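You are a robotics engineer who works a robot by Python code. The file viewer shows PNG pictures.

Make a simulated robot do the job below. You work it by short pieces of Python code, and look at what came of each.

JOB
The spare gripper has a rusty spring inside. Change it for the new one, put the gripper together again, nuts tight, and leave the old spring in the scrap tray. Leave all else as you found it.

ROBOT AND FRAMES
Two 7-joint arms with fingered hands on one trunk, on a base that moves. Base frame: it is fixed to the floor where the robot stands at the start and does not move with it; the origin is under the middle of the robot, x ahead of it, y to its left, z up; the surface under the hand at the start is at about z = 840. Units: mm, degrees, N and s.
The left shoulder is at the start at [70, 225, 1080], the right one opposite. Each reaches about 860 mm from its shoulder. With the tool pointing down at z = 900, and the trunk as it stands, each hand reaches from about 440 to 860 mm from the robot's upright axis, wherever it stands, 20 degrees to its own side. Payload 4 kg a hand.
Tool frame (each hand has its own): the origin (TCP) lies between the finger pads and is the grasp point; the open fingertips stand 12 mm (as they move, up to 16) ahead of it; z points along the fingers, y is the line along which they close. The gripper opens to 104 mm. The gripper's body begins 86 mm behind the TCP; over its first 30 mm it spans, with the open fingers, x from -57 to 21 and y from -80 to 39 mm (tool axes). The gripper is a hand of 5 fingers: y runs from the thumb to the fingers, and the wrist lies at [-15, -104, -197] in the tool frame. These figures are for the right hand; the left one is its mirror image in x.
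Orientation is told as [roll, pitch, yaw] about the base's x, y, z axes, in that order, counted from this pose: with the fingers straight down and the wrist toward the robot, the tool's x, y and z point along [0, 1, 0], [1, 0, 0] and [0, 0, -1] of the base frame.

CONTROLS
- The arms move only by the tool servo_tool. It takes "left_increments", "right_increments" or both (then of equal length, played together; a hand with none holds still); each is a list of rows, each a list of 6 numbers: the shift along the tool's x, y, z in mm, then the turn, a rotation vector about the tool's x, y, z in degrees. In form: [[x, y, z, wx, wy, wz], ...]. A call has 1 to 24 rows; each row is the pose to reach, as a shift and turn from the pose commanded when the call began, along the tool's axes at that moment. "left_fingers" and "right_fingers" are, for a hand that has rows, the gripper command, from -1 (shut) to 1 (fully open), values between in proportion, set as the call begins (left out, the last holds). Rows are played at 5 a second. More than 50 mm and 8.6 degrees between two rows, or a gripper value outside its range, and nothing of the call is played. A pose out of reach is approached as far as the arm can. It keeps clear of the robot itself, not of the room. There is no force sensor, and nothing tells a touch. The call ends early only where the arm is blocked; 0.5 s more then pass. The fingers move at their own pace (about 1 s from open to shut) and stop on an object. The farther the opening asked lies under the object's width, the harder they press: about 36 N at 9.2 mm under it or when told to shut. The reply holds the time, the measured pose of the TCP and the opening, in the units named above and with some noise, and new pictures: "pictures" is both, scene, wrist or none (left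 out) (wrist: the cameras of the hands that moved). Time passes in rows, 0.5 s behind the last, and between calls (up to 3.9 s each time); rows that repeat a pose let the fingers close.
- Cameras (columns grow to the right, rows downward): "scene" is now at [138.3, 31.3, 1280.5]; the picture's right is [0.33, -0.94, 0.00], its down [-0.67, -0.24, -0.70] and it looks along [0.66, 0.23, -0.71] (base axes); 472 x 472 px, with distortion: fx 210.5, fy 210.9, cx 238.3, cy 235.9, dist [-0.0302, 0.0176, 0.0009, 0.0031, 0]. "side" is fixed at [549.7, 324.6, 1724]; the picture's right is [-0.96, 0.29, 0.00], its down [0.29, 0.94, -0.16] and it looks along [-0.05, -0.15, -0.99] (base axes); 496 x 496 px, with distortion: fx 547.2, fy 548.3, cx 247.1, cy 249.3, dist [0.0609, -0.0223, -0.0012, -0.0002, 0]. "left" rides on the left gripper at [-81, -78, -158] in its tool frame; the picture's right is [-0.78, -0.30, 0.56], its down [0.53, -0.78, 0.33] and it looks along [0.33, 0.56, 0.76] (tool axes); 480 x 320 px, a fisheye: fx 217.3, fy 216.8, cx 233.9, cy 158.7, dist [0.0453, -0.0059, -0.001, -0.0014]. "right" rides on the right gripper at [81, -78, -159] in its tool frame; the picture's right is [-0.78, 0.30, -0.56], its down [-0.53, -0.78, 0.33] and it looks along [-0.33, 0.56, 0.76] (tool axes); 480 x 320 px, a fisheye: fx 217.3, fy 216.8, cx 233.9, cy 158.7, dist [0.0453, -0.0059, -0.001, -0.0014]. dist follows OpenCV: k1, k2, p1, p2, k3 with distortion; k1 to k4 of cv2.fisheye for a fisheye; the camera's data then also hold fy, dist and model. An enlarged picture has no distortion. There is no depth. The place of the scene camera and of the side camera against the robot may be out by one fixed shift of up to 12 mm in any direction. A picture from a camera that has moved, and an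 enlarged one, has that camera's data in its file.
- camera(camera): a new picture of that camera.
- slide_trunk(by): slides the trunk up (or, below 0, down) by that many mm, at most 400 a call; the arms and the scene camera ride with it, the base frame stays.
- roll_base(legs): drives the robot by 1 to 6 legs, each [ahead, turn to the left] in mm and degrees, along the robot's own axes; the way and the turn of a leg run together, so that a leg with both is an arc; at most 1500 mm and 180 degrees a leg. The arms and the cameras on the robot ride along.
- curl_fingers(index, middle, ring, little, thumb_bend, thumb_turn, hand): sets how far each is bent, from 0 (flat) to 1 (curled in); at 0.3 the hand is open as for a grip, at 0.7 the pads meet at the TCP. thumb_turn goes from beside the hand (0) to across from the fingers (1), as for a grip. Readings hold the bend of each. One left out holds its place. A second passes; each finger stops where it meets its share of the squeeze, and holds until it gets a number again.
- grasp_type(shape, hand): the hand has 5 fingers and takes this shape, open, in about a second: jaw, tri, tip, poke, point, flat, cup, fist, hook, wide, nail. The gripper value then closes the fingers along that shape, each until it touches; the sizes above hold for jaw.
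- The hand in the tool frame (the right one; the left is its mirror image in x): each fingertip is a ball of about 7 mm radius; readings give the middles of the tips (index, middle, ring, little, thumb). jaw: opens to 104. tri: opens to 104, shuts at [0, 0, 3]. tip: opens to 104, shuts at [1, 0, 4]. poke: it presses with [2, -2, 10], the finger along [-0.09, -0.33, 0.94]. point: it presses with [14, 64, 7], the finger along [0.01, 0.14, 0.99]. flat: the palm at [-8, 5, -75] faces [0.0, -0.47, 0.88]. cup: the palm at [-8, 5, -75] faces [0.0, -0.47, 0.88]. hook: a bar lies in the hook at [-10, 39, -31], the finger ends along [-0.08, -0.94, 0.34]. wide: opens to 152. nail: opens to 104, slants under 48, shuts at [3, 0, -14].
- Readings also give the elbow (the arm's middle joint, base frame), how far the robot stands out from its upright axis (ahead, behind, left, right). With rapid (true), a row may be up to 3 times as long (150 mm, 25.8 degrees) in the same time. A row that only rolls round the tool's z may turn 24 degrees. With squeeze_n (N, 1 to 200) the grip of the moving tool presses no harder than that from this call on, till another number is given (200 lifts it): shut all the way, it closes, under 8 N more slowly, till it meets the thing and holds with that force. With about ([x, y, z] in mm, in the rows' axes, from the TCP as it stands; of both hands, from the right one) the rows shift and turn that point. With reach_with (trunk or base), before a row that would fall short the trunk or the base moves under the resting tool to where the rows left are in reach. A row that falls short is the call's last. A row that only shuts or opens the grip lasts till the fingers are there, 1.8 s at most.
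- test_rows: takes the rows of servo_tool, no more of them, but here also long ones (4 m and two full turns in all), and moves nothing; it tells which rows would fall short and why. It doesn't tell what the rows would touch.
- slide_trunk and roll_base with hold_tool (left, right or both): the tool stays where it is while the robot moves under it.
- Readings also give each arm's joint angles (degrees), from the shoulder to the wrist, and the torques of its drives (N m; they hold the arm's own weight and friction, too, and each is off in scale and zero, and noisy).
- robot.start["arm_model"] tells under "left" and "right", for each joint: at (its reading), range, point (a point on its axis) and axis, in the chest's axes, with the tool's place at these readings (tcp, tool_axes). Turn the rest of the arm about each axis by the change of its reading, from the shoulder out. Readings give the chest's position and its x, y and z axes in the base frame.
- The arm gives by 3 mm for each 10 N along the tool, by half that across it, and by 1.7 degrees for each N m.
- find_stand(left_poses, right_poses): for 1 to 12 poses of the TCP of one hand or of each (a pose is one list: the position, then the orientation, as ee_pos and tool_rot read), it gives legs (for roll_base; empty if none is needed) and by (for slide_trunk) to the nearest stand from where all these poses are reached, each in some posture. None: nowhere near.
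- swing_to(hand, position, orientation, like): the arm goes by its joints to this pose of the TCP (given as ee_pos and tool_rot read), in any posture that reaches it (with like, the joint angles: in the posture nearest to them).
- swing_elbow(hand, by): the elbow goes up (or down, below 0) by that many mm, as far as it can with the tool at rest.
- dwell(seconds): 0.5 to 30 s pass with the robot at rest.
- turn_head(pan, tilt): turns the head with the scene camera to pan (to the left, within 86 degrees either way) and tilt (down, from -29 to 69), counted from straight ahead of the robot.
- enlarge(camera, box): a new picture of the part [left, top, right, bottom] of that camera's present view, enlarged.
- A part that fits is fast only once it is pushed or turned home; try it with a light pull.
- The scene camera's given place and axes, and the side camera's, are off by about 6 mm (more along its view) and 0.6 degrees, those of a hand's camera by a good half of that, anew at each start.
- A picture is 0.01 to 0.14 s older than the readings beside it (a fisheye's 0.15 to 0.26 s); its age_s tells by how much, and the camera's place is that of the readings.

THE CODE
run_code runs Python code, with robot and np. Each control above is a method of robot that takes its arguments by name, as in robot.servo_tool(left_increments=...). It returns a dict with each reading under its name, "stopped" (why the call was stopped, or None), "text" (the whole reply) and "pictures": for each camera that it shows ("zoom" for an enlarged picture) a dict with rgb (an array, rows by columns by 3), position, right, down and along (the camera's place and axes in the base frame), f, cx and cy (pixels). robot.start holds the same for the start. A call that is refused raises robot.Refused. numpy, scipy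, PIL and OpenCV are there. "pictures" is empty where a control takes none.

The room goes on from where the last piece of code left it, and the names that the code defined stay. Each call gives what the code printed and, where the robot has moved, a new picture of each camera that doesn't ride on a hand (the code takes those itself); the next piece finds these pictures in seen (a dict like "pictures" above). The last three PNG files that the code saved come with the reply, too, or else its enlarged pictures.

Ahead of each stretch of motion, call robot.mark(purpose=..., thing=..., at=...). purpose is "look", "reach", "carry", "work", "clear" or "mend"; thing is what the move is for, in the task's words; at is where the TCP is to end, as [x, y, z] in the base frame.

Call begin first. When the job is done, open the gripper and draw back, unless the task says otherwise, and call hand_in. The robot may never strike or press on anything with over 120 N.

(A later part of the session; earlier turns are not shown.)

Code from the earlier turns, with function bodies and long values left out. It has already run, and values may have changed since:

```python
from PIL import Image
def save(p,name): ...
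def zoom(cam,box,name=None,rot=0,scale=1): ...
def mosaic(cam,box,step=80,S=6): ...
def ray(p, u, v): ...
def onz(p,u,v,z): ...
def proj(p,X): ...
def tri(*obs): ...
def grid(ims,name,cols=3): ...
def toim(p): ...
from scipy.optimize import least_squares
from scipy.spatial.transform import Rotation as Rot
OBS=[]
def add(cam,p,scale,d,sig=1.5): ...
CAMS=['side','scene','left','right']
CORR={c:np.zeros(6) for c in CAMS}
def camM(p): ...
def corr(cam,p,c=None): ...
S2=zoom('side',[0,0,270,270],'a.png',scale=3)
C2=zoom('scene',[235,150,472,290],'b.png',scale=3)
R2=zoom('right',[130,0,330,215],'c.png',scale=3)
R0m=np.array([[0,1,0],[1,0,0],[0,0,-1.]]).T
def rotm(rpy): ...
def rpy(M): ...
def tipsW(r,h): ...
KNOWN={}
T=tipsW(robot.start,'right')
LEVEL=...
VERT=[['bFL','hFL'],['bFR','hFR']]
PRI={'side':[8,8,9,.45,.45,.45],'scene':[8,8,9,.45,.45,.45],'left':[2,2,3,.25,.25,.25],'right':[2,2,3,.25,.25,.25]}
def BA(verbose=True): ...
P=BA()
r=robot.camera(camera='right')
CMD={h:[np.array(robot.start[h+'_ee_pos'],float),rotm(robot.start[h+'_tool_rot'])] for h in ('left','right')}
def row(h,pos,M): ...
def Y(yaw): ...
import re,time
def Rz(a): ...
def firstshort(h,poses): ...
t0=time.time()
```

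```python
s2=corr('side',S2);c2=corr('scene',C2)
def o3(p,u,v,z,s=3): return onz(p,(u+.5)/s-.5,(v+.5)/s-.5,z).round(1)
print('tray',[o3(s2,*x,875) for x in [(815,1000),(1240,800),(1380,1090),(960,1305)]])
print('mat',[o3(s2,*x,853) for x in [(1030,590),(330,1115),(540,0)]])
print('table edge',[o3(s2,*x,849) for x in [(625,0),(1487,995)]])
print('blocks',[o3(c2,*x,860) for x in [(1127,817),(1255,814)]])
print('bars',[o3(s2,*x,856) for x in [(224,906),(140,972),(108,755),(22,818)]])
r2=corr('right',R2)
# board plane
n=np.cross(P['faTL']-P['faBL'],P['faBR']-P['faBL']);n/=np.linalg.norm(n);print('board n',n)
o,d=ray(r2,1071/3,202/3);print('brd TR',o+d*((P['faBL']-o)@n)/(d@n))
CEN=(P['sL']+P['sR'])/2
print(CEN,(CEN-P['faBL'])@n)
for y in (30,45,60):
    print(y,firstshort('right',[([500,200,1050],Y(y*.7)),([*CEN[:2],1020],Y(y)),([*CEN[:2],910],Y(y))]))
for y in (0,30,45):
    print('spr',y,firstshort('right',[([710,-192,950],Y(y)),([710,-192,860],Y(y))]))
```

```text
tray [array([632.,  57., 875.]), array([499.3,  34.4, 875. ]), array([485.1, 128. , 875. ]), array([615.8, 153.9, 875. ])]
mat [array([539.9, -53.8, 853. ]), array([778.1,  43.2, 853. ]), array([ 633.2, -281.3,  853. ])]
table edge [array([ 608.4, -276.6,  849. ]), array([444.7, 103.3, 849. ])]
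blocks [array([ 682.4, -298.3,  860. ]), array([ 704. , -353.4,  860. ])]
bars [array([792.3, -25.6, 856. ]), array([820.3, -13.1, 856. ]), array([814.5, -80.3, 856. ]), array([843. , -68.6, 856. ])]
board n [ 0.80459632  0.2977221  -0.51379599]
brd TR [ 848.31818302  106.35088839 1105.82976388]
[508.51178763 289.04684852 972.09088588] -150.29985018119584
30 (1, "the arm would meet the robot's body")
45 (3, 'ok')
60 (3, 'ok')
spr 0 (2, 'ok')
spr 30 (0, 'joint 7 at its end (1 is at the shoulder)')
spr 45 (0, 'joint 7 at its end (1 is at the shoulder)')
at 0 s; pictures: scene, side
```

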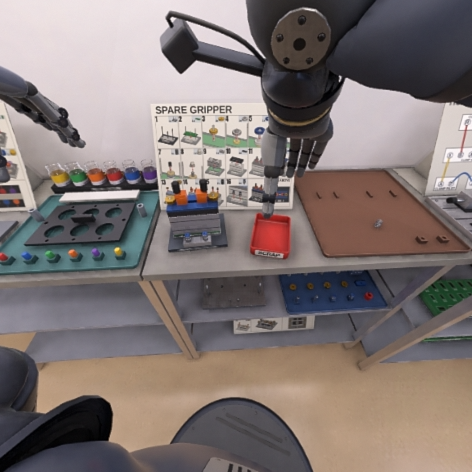

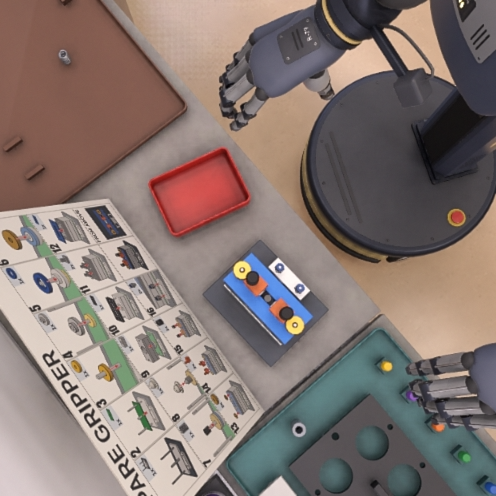

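```python
from scipy.interpolate import PchipInterpolator
LOG=[];LAST={'r':robot.start}
def brief(r,hs):
    for h in hs:
        p=np.array(r[h+'_ee_pos']);M=rotm(r[h+'_tool_rot'])
        print(f"t={r['time_s']} {h} pos {p} rot {r[h+'_tool_rot']} dpos {(p-CMD[h][0]).round(1)} drot {Rot.from_matrix(M@CMD[h][1].T).as_rotvec(degrees=True).round(1)} w {r[h+'_grip_width']} stopped {r['stopped']}")
        print('   tips',r[h+'_fingertips'],'q',r[h+'_joint angles'],'tau',r[h+'_joint torques'])
def play(left=None,right=None,quiet=False,**kw):
    a={}
    n=max(len(x) for x in (left,right) if x is not None)
    for h,ps in (('left',left),('right',right)):
        if ps is not None:
            ps=list(ps)+[ps[-1]]*(n-len(ps))
            a[h+'_increments']=[row(h,p,M) for p,M in ps]
    r=robot.servo_tool(**a,**kw)
    hs=[]
    for h,ps in (('left',left),('right',right)):
        if ps is not None:
            CMD[h]=[np.array(ps[-1][0],float),np.array(ps[-1][1])];hs.append(h)
    LOG.append((r,{h:[CMD[h][0].copy(),CMD[h][1].copy()] for h in CMD}));LAST['r']=r
    if not quiet: brief(r,hs)
    if r['stopped']:
        print(r['text']); raise RuntimeError('stopped')
    return r
def path(h,wps,v=42,w=7.5,n=None,smooth=18,start=None):
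    """wps: list of (pos,yaw) or (pos,[r,p,y]); flowing path with rounded corners, eased"""
    p0,M0=CMD[h] if start is None else start
    e0=rpy(M0)
    pts=[np.r_[p0,e0]]
    for p,y in wps:
        e=np.array([0,0,y],float) if np.isscalar(y) else np.array(y,float)
        pts.append(np.r_[p,e])
    pts=np.array(pts)
    seg=np.maximum(np.linalg.norm(np.diff(pts[:,:3],axis=0),axis=1)/v,np.linalg.norm(np.diff(pts[:,3:],axis=0),axis=1)/w)
    seg=np.maximum(seg,1e-3)
    s=np.r_[0,np.cumsum(seg)]
    f=PchipInterpolator(s,pts)
    N=n or max(1,int(np.ceil(s[-1])))
    while True:
        ss=np.linspace(0,s[-1],400);q=f(ss)
        ds=np.maximum(np.linalg.norm(np.diff(q[:,:3],axis=0),axis=1)/v,np.linalg.norm(np.diff(q[:,3:],axis=0),axis=1)/w)+1e-9
        L=np.r_[0,np.cumsum(ds)]
        t=np.arange(N+1)/N
        a=min(0.5,2.0/N)
        e=np.where(t<a,t*t/(2*a),np.where(t>1-a,1-a-(1-t)**2/(2*a),t-a/2))/(1-a)
        q=f(np.interp(e*L[-1],L,ss))
        ok=(np.linalg.norm(np.diff(q[:,:3],axis=0),axis=1).max()<=min(49,v*1.1)) and (np.linalg.norm(np.diff(q[:,3:],axis=0),axis=1).max()<=w*1.1)
        if ok: break
        N+=1
    q[-1]=pts[-1]
    return [(x[:3],rotm(x[3:])) for x in q[1:]]
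def gv(wd,full=104.): return float(np.clip(2*wd/full-1,-1,1))
def test(left=None,right=None):
    a={}
    n=max(len(x) for x in (left,right) if x is not None)
    for h,ps in (('left',left),('right',right)):
        if ps is not None:
            ps=list(ps)+[ps[-1]]*(n-len(ps))
            a[h+'_increments']=[row(h,p,M) for p,M in ps]
    t=robot.test_rows(**a)['text'];print(n,t.split('\n')[0]);return t
U=(P['sL']-P['sR']);U[2]=0;U/=np.linalg.norm(U);V=np.array([U[1],-U[0],0]);YAW=np.degrees(np.arctan2(V[1],V[0]));print(YAW)
def G(u,v,z): return np.array([CEN[0],CEN[1],0])+u*U+v*V+[0,0,z]
pl=path('left',[(G(23,0,1050),YAW)])
pr=path('right',[([450,-340,1085],0)])
test(pl,pr)
robot.mark(purpose='reach',thing='left jaw of the spare gripper',at=[float(x) for x in G(23,0,972)])
r=robot.grasp_type(shape='tri',hand='left');brief(r,['left'])
pl=path('left',[(G(23,0,1050),YAW)],n=len(pr))
r=play(pl,pr,left_fingers=gv(48))
```

```text
27.17498164848158
12 every row is in reach
t=0.9 left pos [ 334.   420.9 1126.9] rot [0.0, 0.0, 0.0] dpos [-0.1  0.   0. ] drot [0. 0. 0.] w 101.9 stopped None
   tips [[-7.8, 58.0, 2.4], [8.5, 59.1, 4.0], [24.7, -8.0, -50.6], [35.6, -10.1, -56.6], [-0.5, -58.7, 1.8]] q [53.3, 115.7, -14.5, 119.0, 113.3, -81.2, 20.2] tau [1.39, 7.24, 5.59, -3.57, -0.23, 0.8, -0.01]
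t=3.8 left pos [ 498.3  309.4 1051.5] rot [-0.1, 0.1, 27.1] dpos [ 0.3 -0.1  1.5] drot [-0.1  0.  -0.1] w 48.3 stopped None
   tips [[-9.2, 31.1, 4.4], [8.9, 31.1, 3.2], [24.8, -6.8, -55.7], [36.6, -8.2, -61.9], [-0.5, -31.3, 2.8]] q [-15.3, 134.8, 27.2, 116.3, 94.2, -64.6, 78.3] tau [9.04, 6.47, 5.34, -4.31, -0.75, 0.17, 0.06]
t=3.8 right pos [ 450.  -340.3 1084.4] rot [0.1, 0.0, -0.1] dpos [ 0.  -0.3 -0.6] drot [ 0.1 -0.  -0.1] w 103.5 stopped None
   tips [[5.9, 57.9, 2.7], [-11.2, 58.5, 3.3], [-28.2, 58.7, 0.4], [-42.9, 57.4, -19.3], [0.3, -58.4, 2.6]] q [115.6, 77.1, -78.3, 117.9, -91.9, 91.7, -139.5] tau [7.39, -3.94, 5.57, -3.95, -0.48, -0.47, 0.09]
at 4 s; pictures: scene, side
```

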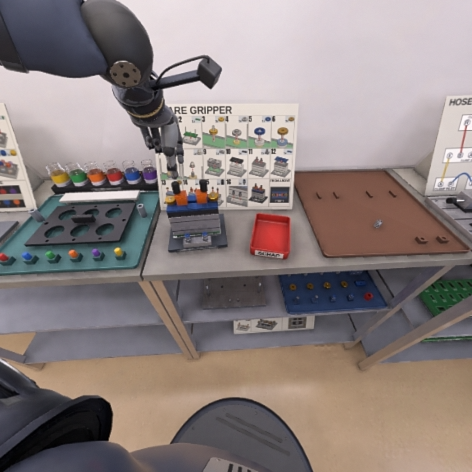

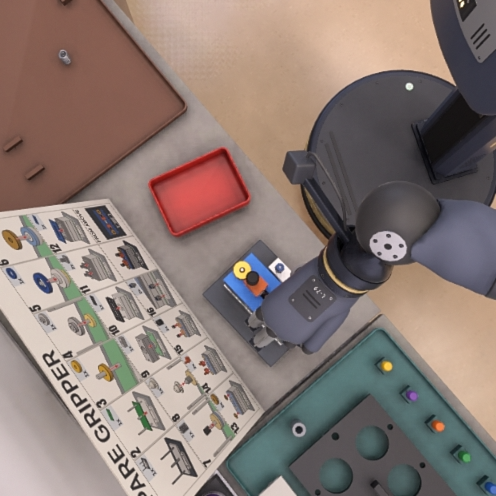

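```python
L3f=robot.camera(camera='left')['pictures']['left'];save(L3f,'f.png')
L3=zoom('left',[150,70,340,260],'a.png',scale=3)
C3=zoom('scene',[140,130,240,250],'b.png',scale=3)
r3=LAST['r']
print(r['text'])
```

```text
time_s: 3.8
left_ee_pos: [498.3, 309.4, 1051.5]
left_tool_rot: [-0.1, 0.1, 27.1]
left_grip_width: 48.3
left_shape: tri
left_bend: [0.52, 0.52, 0.95, 0.96, 0.5, 1.0]
left_fingertips: [[-9.2, 31.1, 4.4], [8.9, 31.1, 3.2], [24.8, -6.8, -55.7], [36.6, -8.2, -61.9], [-0.5, -31.3, 2.8]]
left_joint angles: [-15.3, 134.8, 27.2, 116.3, 94.2, -64.6, 78.3]
left_joint torques: [9.04, 6.47, 5.34, -4.31, -0.75, 0.17, 0.06]
left_elbow: [148.1, 451.9, 1305.7]
right_ee_pos: [450.0, -340.3, 1084.4]
right_tool_rot: [0.1, 0.0, -0.1]
right_grip_width: 103.5
right_shape: jaw
right_bend: [0.3, 0.3, 0.3, 0.3, 0.3, 0.97]
right_fingertips: [[5.9, 57.9, 2.7], [-11.2, 58.5, 3.3], [-28.2, 58.7, 0.4], [-42.9, 57.4, -19.3], [0.3, -58.4, 2.6]]
right_joint angles: [115.6, 77.1, -78.3, 117.9, -91.9, 91.7, -139.5]
right_joint torques: [7.39, -3.94, 5.57, -3.95, -0.48, -0.47, 0.09]
right_elbow: [150.7, -539.8, 1123.3]
left joints allow a turn about the tool's z of: [180.0, -80.0]
right joints allow a turn about the tool's z of: [130.0, -20.0]
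trunk travel left (down, up): [-575.0, 365.0]
robot x, y, heading: [-4.2, -2.4, 0.4]
stands out: [557.0, 270.0, 534.0, 612.0]
chest position: [-0.0, -0.6, 1080.7]
chest axes: [[1.0, 0.0, -0.0001], [0.0, 1.0, 0.0], [0.0001, 0.0, 1.0]]
head pan, tilt: [19.4, 45.5]
at 4 s; pictures: f.png, a.png, b.png
```

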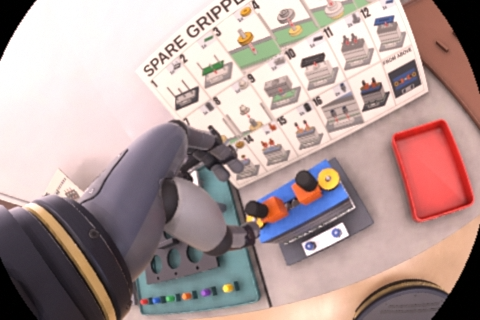

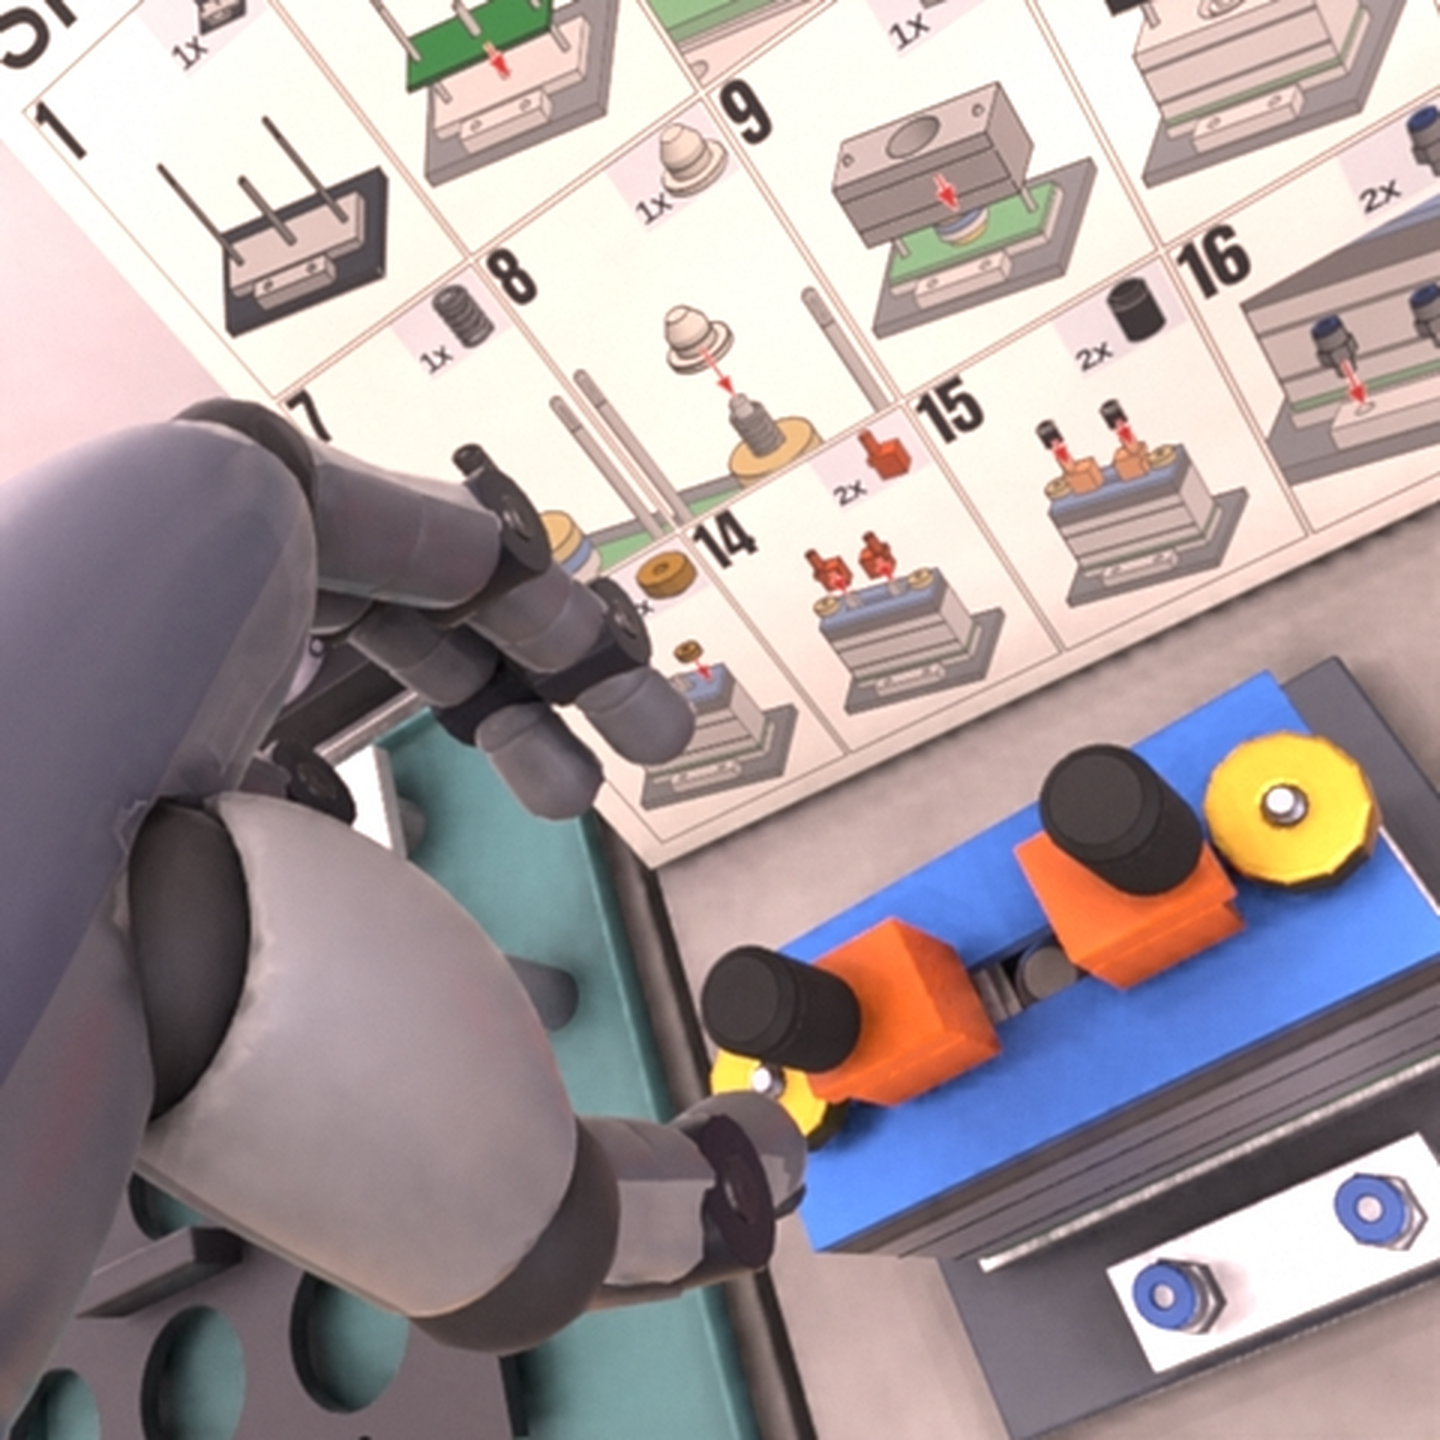

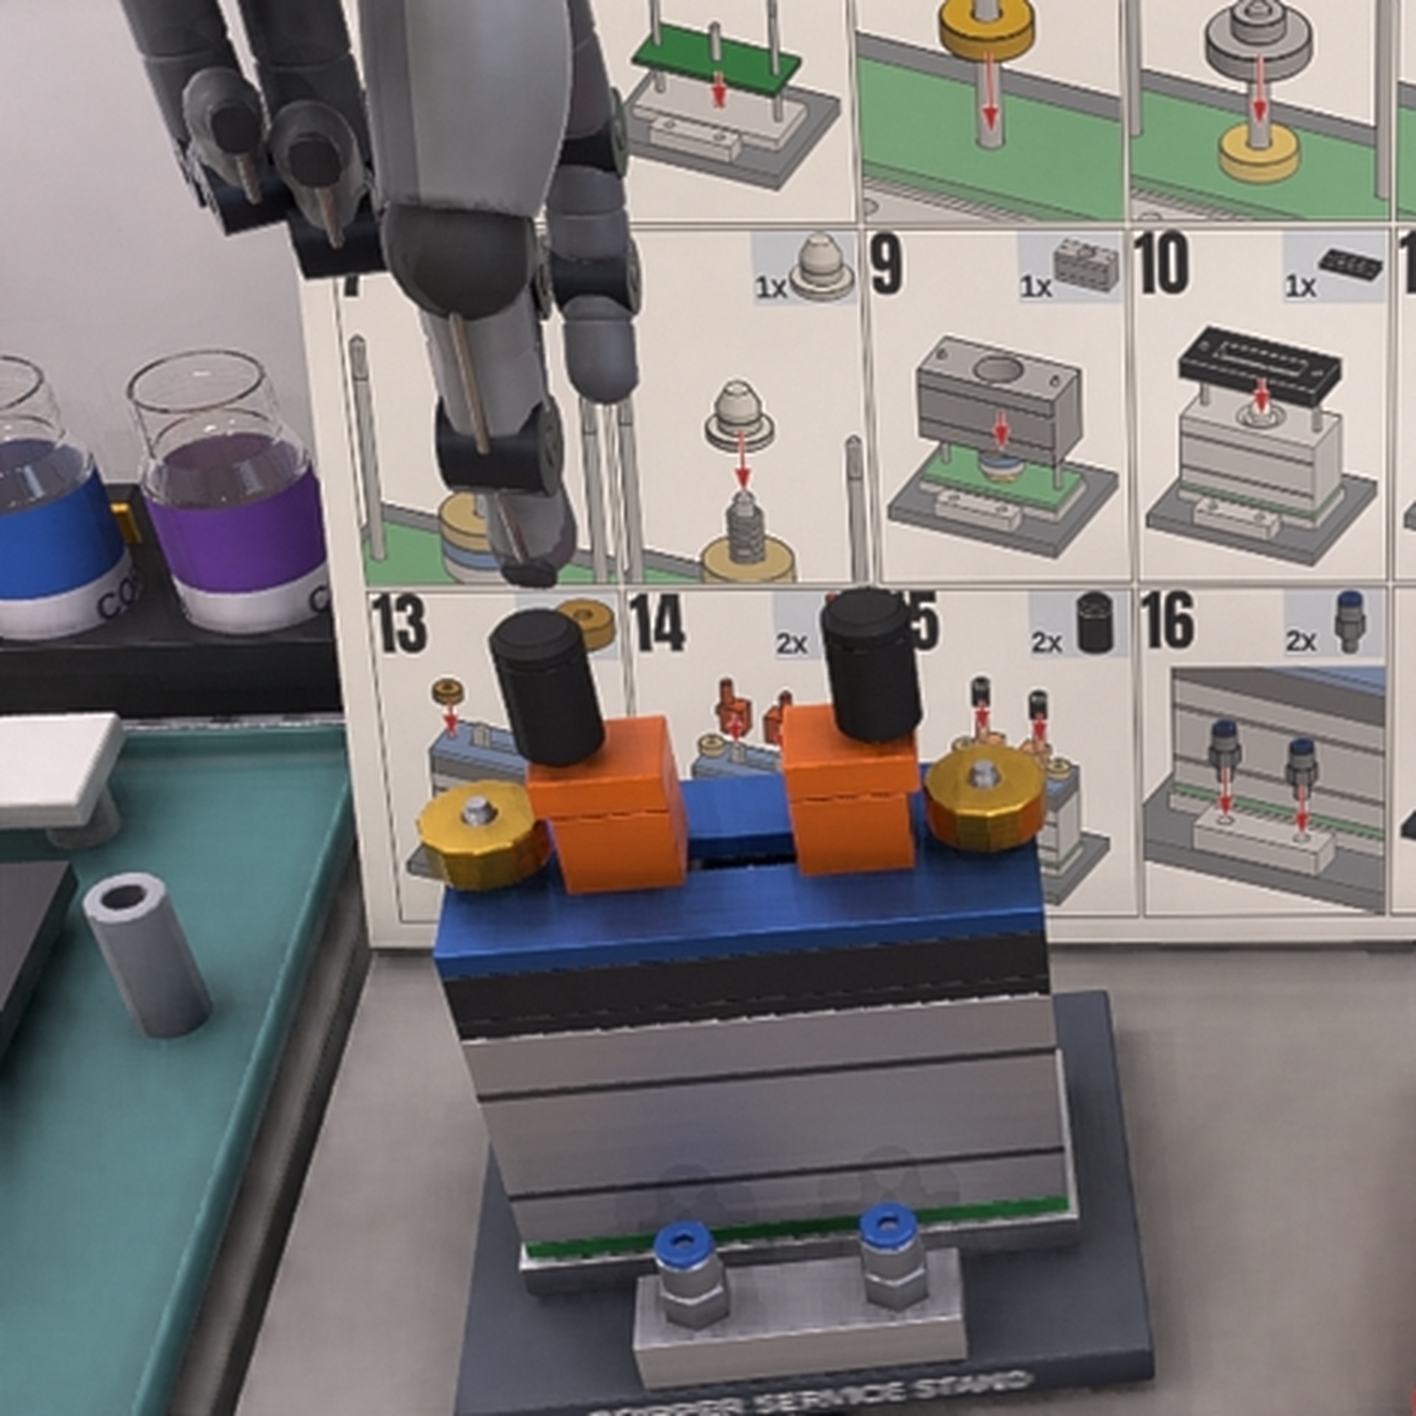

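```python
from PIL import ImageDraw
add('left',L3,3,dict(sL=(763,1079),sR=(1280,803),bFL=(816,1252),bBR=(1268,670),fL=(1163,1297),fR=(1368,1209),tL=(744,995),tR=(1091,799),wFL=(1156,1373),jLib=(893,917),jRib=(1015,850),jRif=(1088,965),jRof=(1238,894),pBR=(1339,657)),2)
def circ(c,r,ax=(0,0,1),n=48):
    ax=np.array(ax,float);ax/=np.linalg.norm(ax);a=np.cross(ax,[1,0,0] if abs(ax[0])<.9 else [0,1,0]);a/=np.linalg.norm(a);b=np.cross(ax,a)
    t=np.linspace(0,2*np.pi,n+1);return np.array(c)+r*(np.outer(np.cos(t),a)+np.outer(np.sin(t),b))
def overlay(cam,p,name,scale=3,pts=(),balls=(),lines=(),col=(0,255,0),crop=None,gamma=1):
    q=corr(cam,p);im=toim(p)
    if gamma!=1: im=Image.fromarray((255*(np.asarray(im)/255.)**gamma).astype(np.uint8))
    im=im.resize((int(im.width*scale),int(im.height*scale)),Image.LANCZOS);d=ImageDraw.Draw(im)
    f=lambda X:(proj(q,X)+.5)*scale-.5
    for X in pts:
        u,v=f(X)[0];d.line([u-6,v,u+6,v],fill=(255,0,0));d.line([u,v-6,u,v+6],fill=(255,0,0))
    for c,rr in balls: d.line([tuple(x) for x in f(circ(c,rr,np.array(c)-q['position']))],fill=col)
    for L in lines: d.line([tuple(x) for x in f(L)],fill=col)
    if crop: im=im.crop(crop)
    if name: im.save(name)
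    return im
P=BA()
T=tipsW(r3,'left')
overlay('left',L3,'a.png',pts=list(P.values()),balls=[(t,7) for t in T],crop=(400,600,1440,1440))
overlay('scene',C3,'b.png',pts=list(P.values()),balls=[(t,7) for t in T],crop=(100,0,1100,1000))
```

```text
rms 1.2898890683027977
side [-1.55  4.95  2.13 -0.37  0.13 -0.45]
scene [-7.12  1.99 15.13 -0.22  0.   -0.16]
left [-1.41 -1.73 -5.65 -0.29 -0.28 -0.08]
right [ 3.54 -1.74  0.52 -0.12 -0.09 -0.12]
bBL [504.7 358.2 954.2] [0.8 0.6 1.3]
bBR [561.3 248.3 954.1] [0.8 0.6 1.2]
bFL [455.5 332.9 953.9] [0.8 0.6 1.2]
bFR [512.  222.8 954.1] [0.8 0.6 1.2]
bar1 [793.6 -25.6 853.7] [1.8 1.5 2.6]
brdBR [703.5  66.2 855.1] [1.4 1.1 2.1]
fL [452.8 286.9 889.8] [0.9 0.7 1.3]
fR [473.  247.8 889.8] [0.9 0.7 1.3]
faBL [688.7 128.5 864.8] [1.3 1.1 2. ]
faBR [709.9  71.1 864.9] [1.4 1.1 2. ]
faTL [713.1 134.9 906.7] [1.3 1.  2. ]
faTR [733.2  79.7 906.8] [1.4 1.2 2. ]
hFL [455.7 332.9 931.3] [0.8 0.7 1.3]
hFR [511.9 222.9 931.3] [0.8 0.6 1.3]
jLib [513.  306.8 981.7] [0.8 0.7 1.3]
jLif [493.3 296.5 982.2] [0.8 0.6 1.2]
jLof [481.2 320.1 982.3] [0.8 0.6 1.2]
jRib [523.5 284.5 982.1] [0.8 0.6 1.2]
jRif [504.3 274.7 982.2] [0.8 0.6 1.2]
jRof [516.6 251.1 982.3] [0.8 0.6 1.2]
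pBR [597.7 249.6 859.7] [1.9 0.8 3.9]
pFL [415.7 329.7 855.4] [1.1 0.9 1.6]
pFR [486.8 193.1 855.4] [1.  0.8 1.6]
ri [ 492.2   84.8 1080.3] [0.6 0.6 0.7]
rl [ 491.7   35.7 1102.6] [0.7 0.7 0.6]
rm [ 492.8   67.5 1080.1] [0.6 0.6 0.6]
rr [ 493.2   50.7 1083.2] [0.6 0.6 0.7]
rt [ 375.6   79.5 1080.2] [0.9 0.7 0.9]
sL [484.5 336.8 971.1] [0.8 0.6 1.3]
sR [532.  244.2 971.1] [0.8 0.6 1.2]
spr [ 711.4 -193.3  866.3] [1.9 1.8 2.1]
tL [ 493.6  319.2 1009.9] [0.8 0.7 1.2]
tR [ 522.9  262.1 1010. ] [0.7 0.6 1.2]
wFL [437.1 294.4 869.1] [0.9 0.7 1.4]
wFR [469.9 230.4 869. ] [0.9 0.7 1.4]
at 4 s; pictures: a.png, b.png
```

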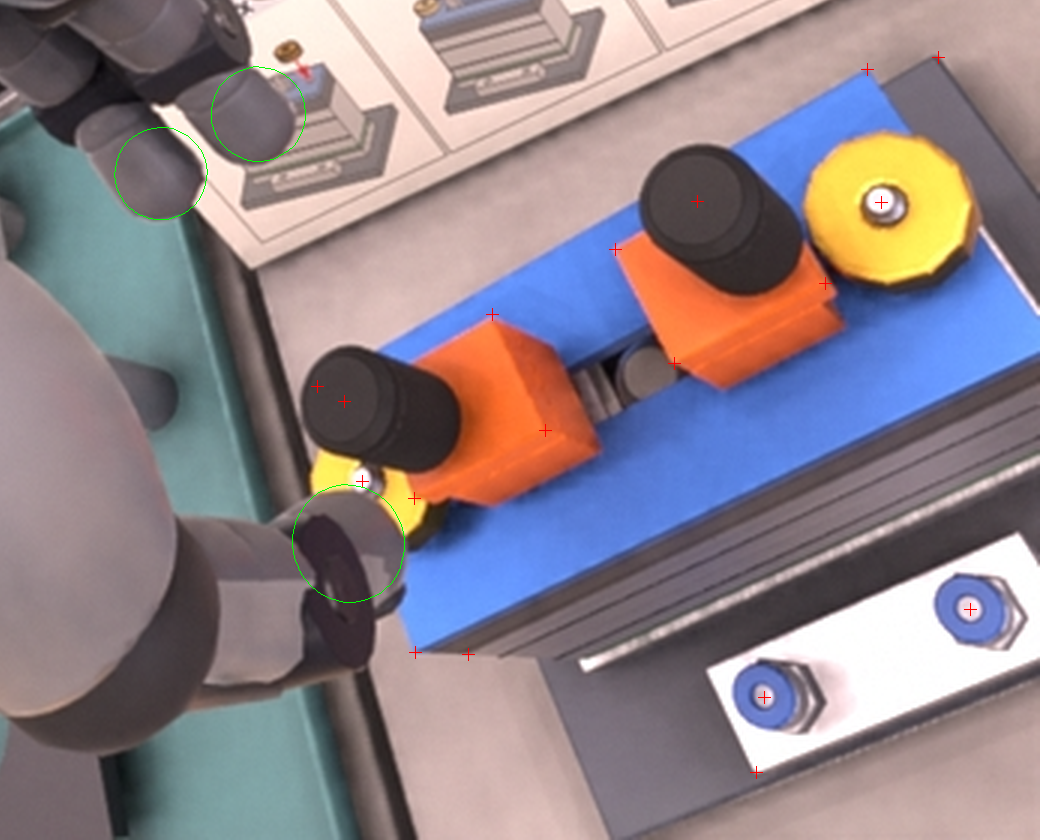

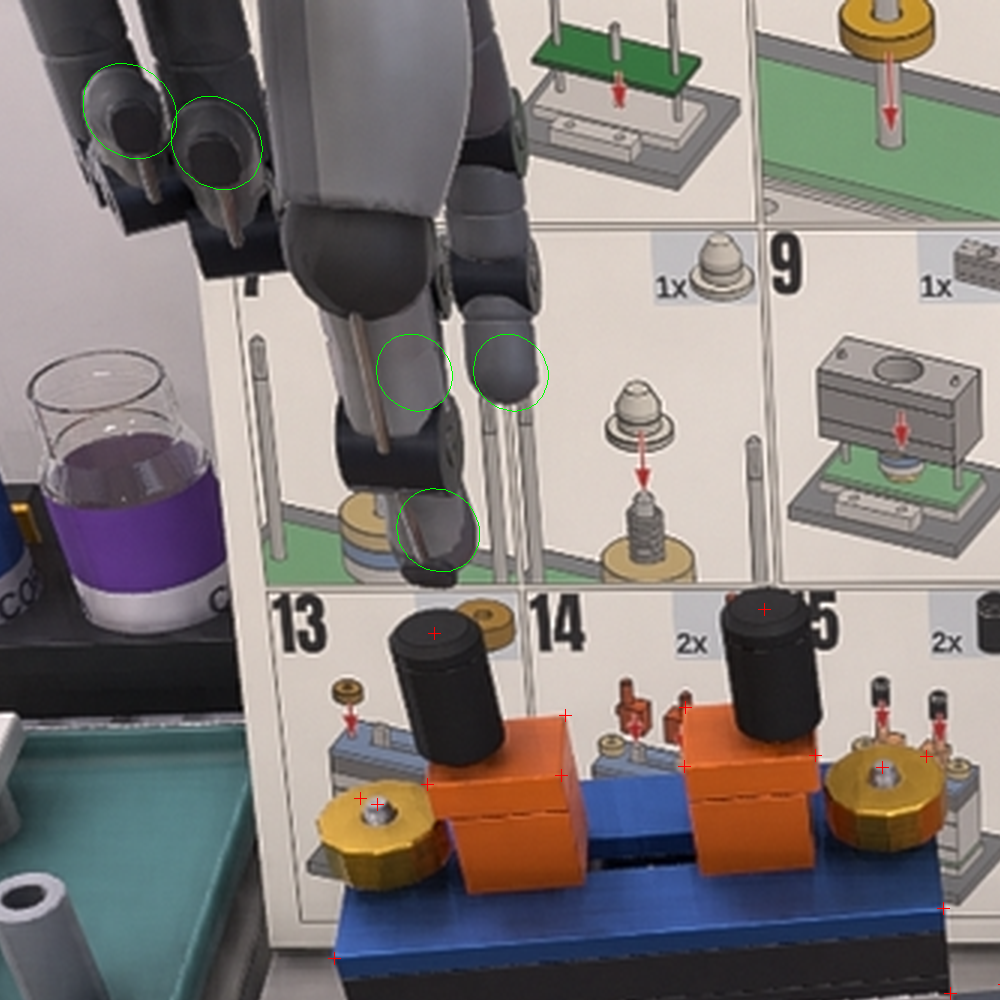

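```python
OBS[:]=[o for o in OBS if not (o[1] is L3 and o[2] in('jRif','jRof'))]
for i,n in enumerate(['li','lm','lr','ll','lt']): KNOWN[n+'3']=(T[i],0.8)
add('left',L3,3,dict(li3=(649,715),lm3=(556,773),lt3=(750,1148)),4)
add('scene',C3,3,dict(li3=(603,367),lt3=(535,533)),3)
P=BA(False)
def setframe():
    global CEN,U,V,YAW
    CEN=(P['sL']+P['sR'])/2
    U=(P['sL']-P['sR'])+(P['bFL']-P['bFR'])+(P['bBL']-P['bBR']);U[2]=0;U/=np.linalg.norm(U);V=np.array([U[1],-U[0],0]);YAW=np.degrees(np.arctan2(V[1],V[0]))
    print('CEN',CEN.round(2),'YAW',round(YAW,2))
def uv(X): X=np.array(X);return np.stack([(X-CEN)@U,(X-CEN)@V,X[...,2]],-1).round(1)
setframe()
for c in CAMS: print(c,CORR[c].round(2))
for n in P:
    if n[0] in 'sbjthwfp' : print(n,uv(P[n]),end='; ')
print()
r=play(path('left',[(G(24.5,0,1020),YAW),(G(24.5,0,978.5),YAW)],v=25),left_fingers=gv(38))
r4=r
L4=zoom('left',[190,100,330,260],'a.png',scale=3)
C4=zoom('scene',[155,160,235,240],'b.png',scale=3)
T=tipsW(r4,'left')
overlay('left',L4,'a.png',pts=list(P.values()),balls=[(t,7) for t in T])
overlay('scene',C4,'b.png',pts=list(P.values()),balls=[(t,7) for t in T])
```

```text
CEN [508.62 290.24 970.68] YAW 27.21
side [-2.01  5.    3.   -0.36  0.13 -0.48]
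scene [-6.680e+00  1.370e+00  1.598e+01 -2.900e-01 -1.000e-02 -1.800e-01]
left [-0.51 -1.6  -5.63 -0.26 -0.36 -0.13]
right [ 3.63 -1.8   1.28 -0.11 -0.1  -0.13]
bBL [ 61.9  27.7 953.7]; bBR [-61.7  27.8 953.7]; bFL [ 61.8 -27.6 953.5]; bFR [-61.9 -27.6 953.7]; bar1 [-411.4  109.4  853. ]; brdBR [-288.6   71.2  854.6]; fL [ 22.  -51.  889.4]; fR [-21.9 -50.9 889.5]; faBL [-226.4   86.4  864.3]; faBR [-287.1   79.1  864.4]; faTL [-231.9  111.1  906.2]; faTR [-290.2  103.8  906.3]; hFL [ 61.7 -27.5 931. ]; hFR [-61.8 -27.7 930.9]; jLib [ 12.3  11.5 981.4]; jLif [ 12.1 -10.6 981.8]; jLof [ 38.7 -10.5 981.9]; jRib [-12.4  10.7 981.7]; jRif [-12.2 -10.6 981.9]; jRof [-38.9 -10.4 982. ]; pBR [-77.2  61.  859.1]; pFL [ 77.1 -64.4 855.1]; pFR [-76.9 -63.5 855.1]; sL [ 52.    0.  970.7]; sR [-52.   -0.  970.6]; spr [-522.9  -40.3  865.9]; tL [  32.2    0.  1009.5]; tR [ -32.     0.  1009.6]; wFL [ 35.9 -61.5 868.7]; wFR [-35.9 -61.6 868.7]; 
t=5.0 left pos [497.4 312.  977.4] rot [-0.1, 0.1, 27.1] dpos [-0.  -0.  -1.1] drot [-0.1  0.  -0.1] w 36.1 stopped None
   tips [[-9.7, 26.5, 4.7], [9.1, 26.2, 4.6], [24.8, -6.8, -55.7], [36.1, -8.6, -60.9], [-0.2, -25.2, 3.6]] q [-21.5, 133.7, 22.8, 122.2, 82.3, -58.5, 89.1] tau [10.44, 6.49, 5.52, -3.78, -0.59, 0.05, -0.01]
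at 5 s; pictures: scene, side, a.png, b.png
```

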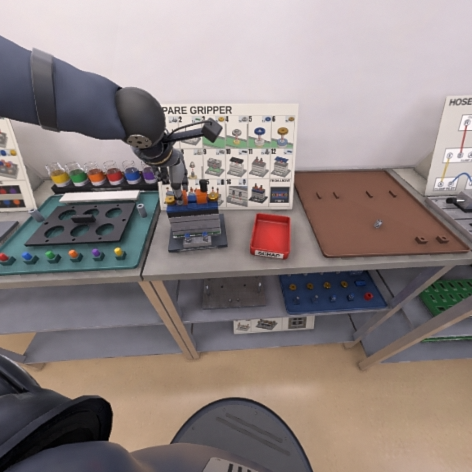

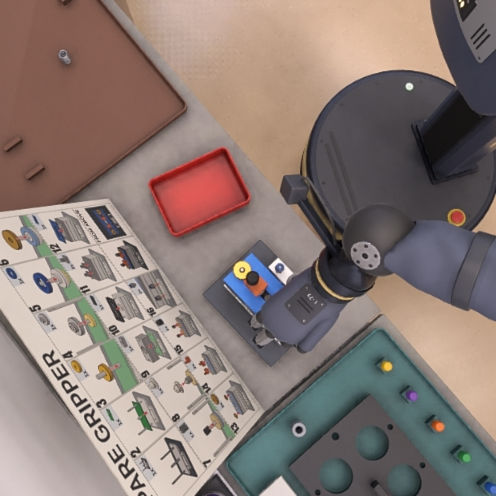

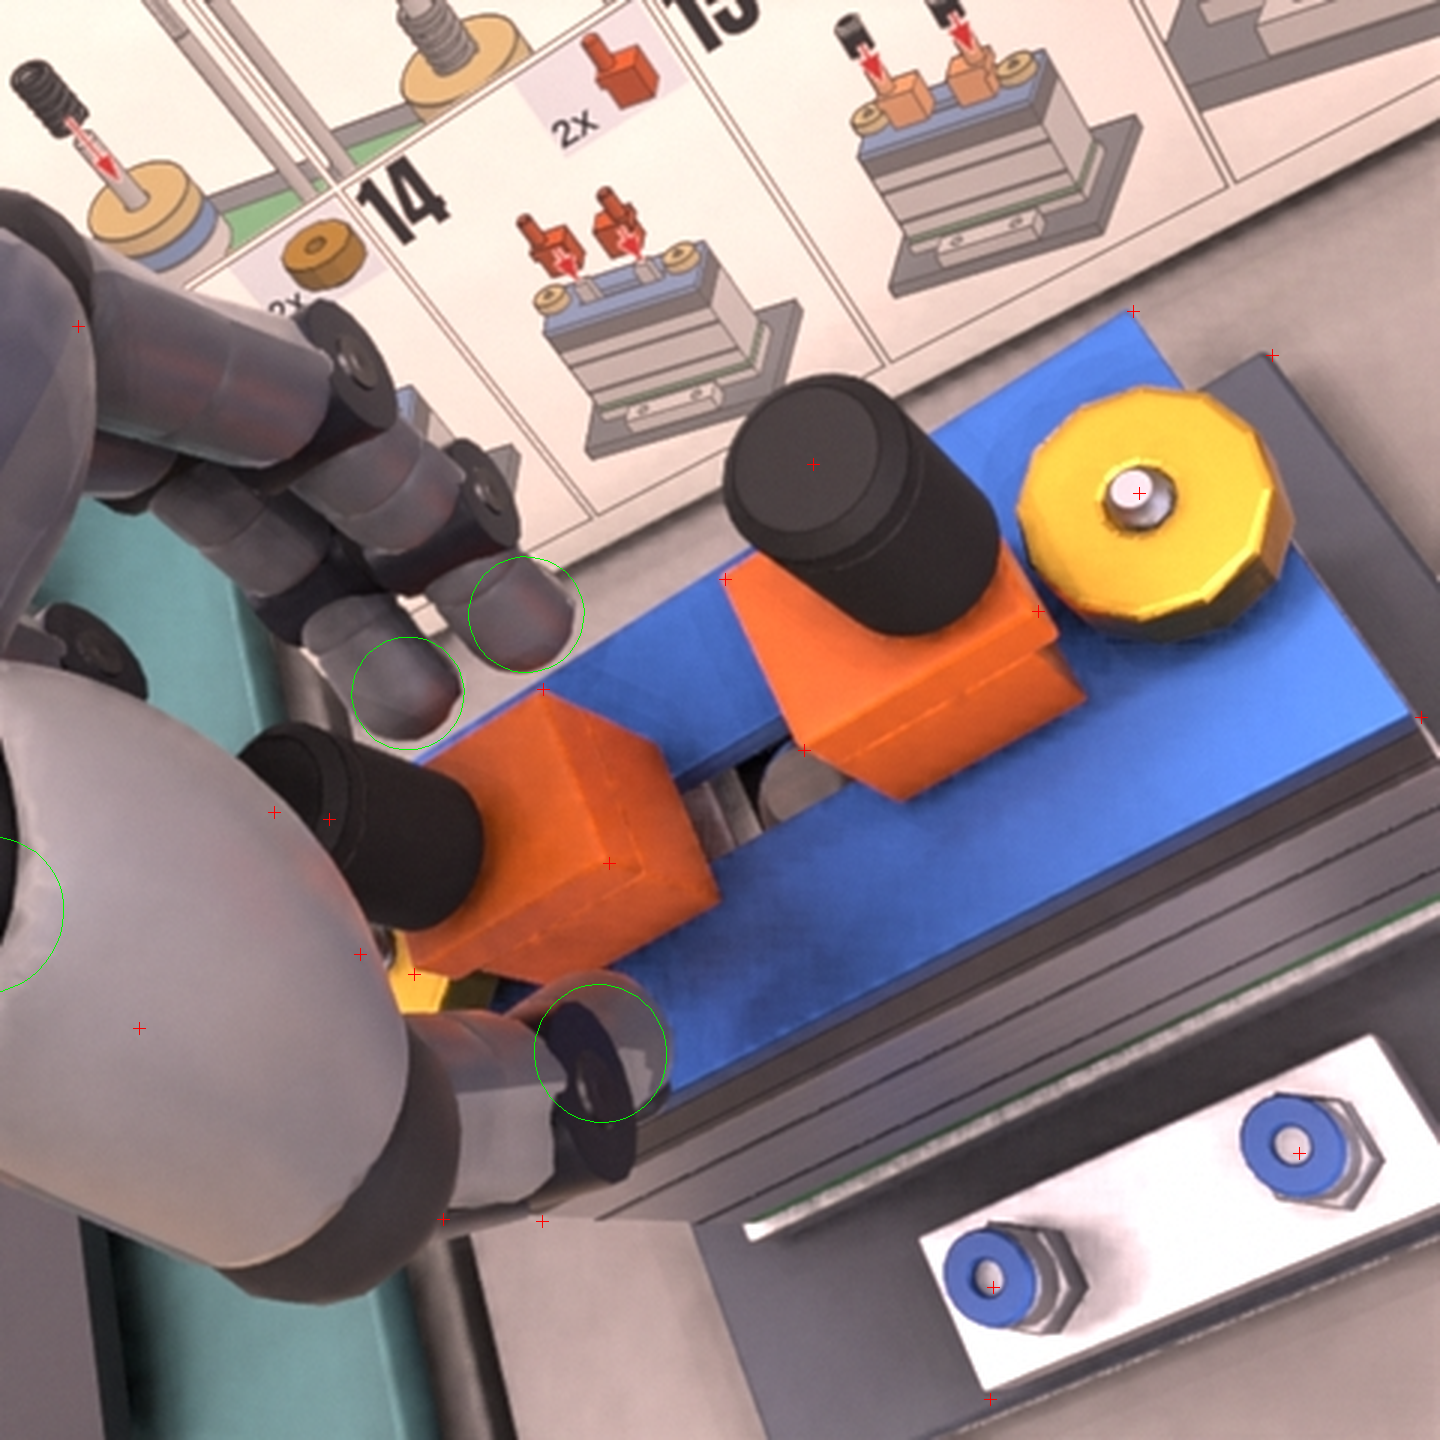

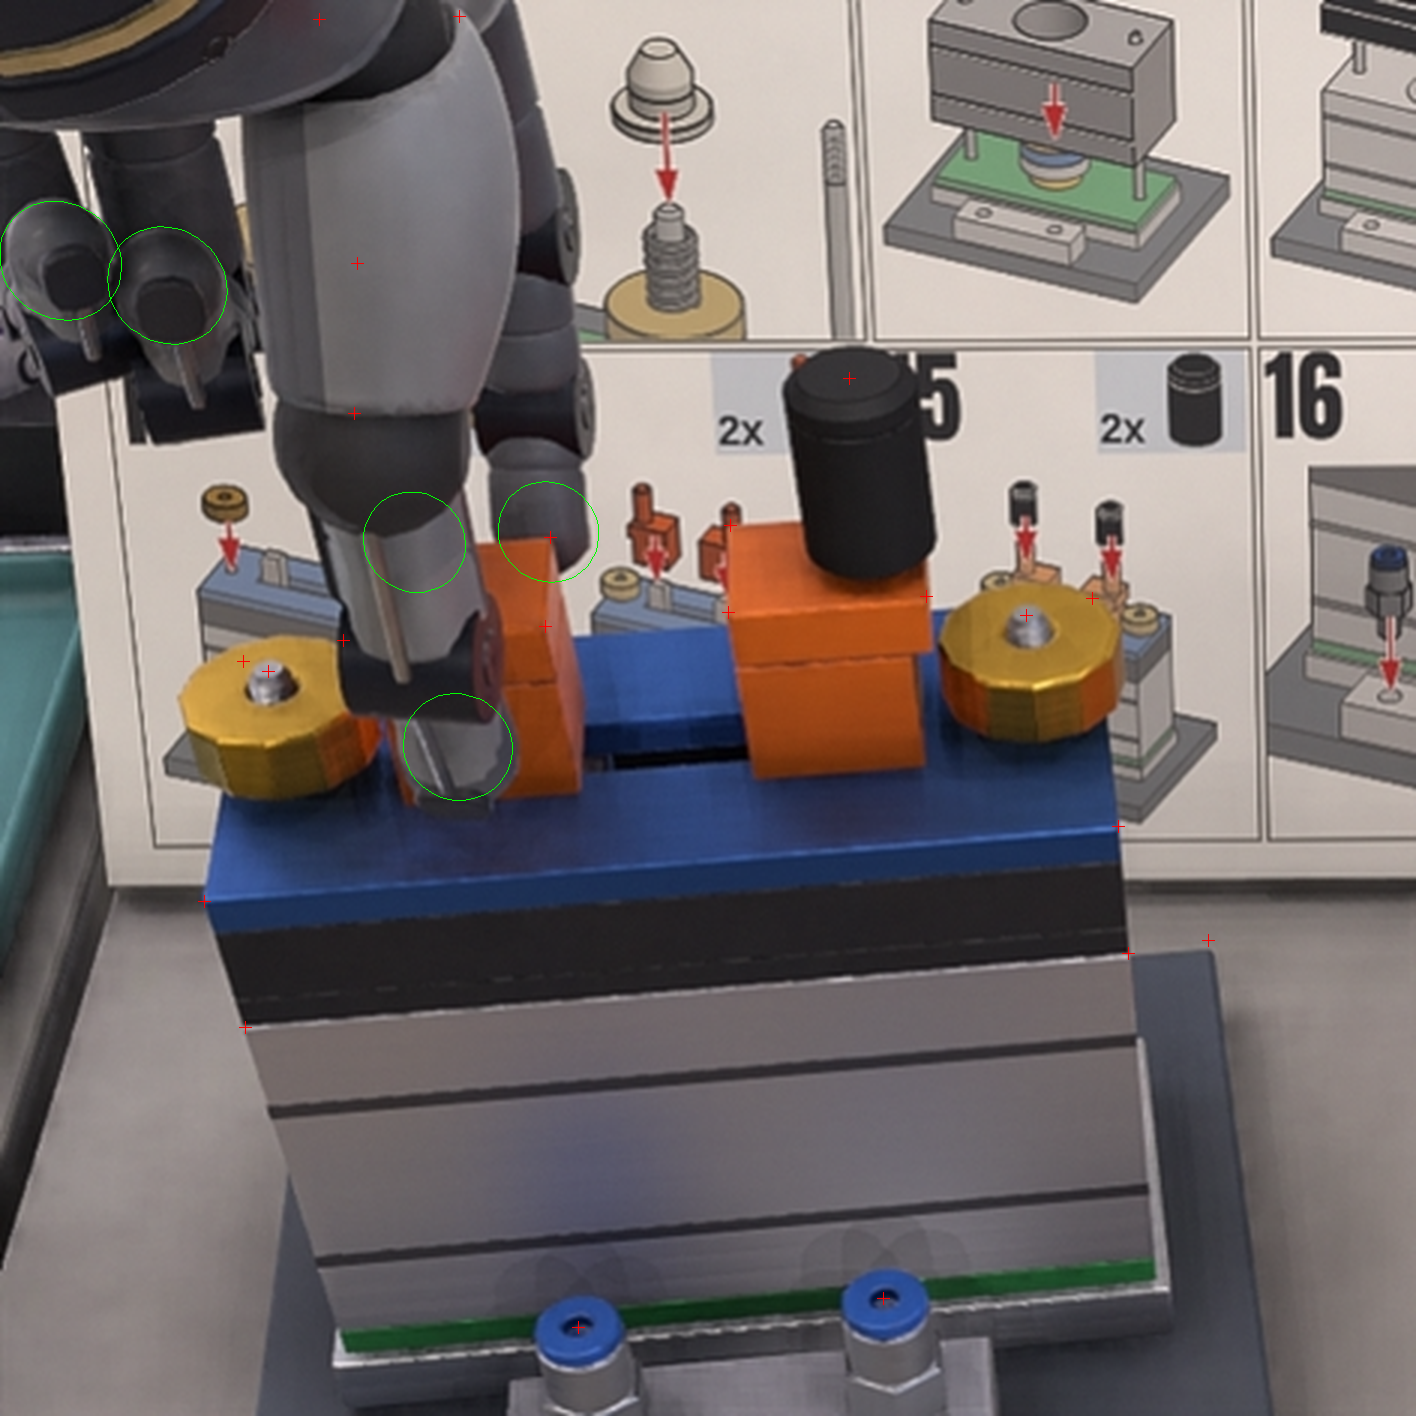

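```python
def hold(h,n=1): return [(CMD[h][0].copy(),CMD[h][1].copy())]*n
r=play(hold('left',1),left_fingers=-1,squeeze_n=30)
r5=r
BOXL=[190,100,330,260]
L5=zoom('left',BOXL)
JL_take=[CMD['left'][0].copy(),CMD['left'][1].copy()]
T=tipsW(r5,'left');print(uv(T))
overlay('left',L5,'a.png',pts=list(P.values()),balls=[(t,7) for t in T],crop=(200,300,1440,1440))
```

```text
t=6.5 left pos [497.6 311.7 977.8] rot [0.0, 0.1, 27.1] dpos [ 0.2 -0.3 -0.7] drot [-0.   0.1 -0.1] w 14.3 stopped None
   tips [[-6.6, 16.9, 5.5], [9.6, 16.4, 4.1], [25.2, -7.4, -60.8], [35.3, -7.5, -65.8], [0.0, -14.9, 3.2]] q [-21.5, 133.7, 22.8, 122.2, 82.3, -58.5, 89.1] tau [10.26, 7.02, 5.61, -3.98, -0.6, -0.07, -0.02]
[[  17.5   16.9  972.3]
 [  33.7   16.4  973.7]
 [  49.3   -7.2 1038.6]
 [  59.4   -7.3 1043.6]
 [  24.2  -14.9  974.6]]
at 6 s; pictures: scene, side, a.png
```

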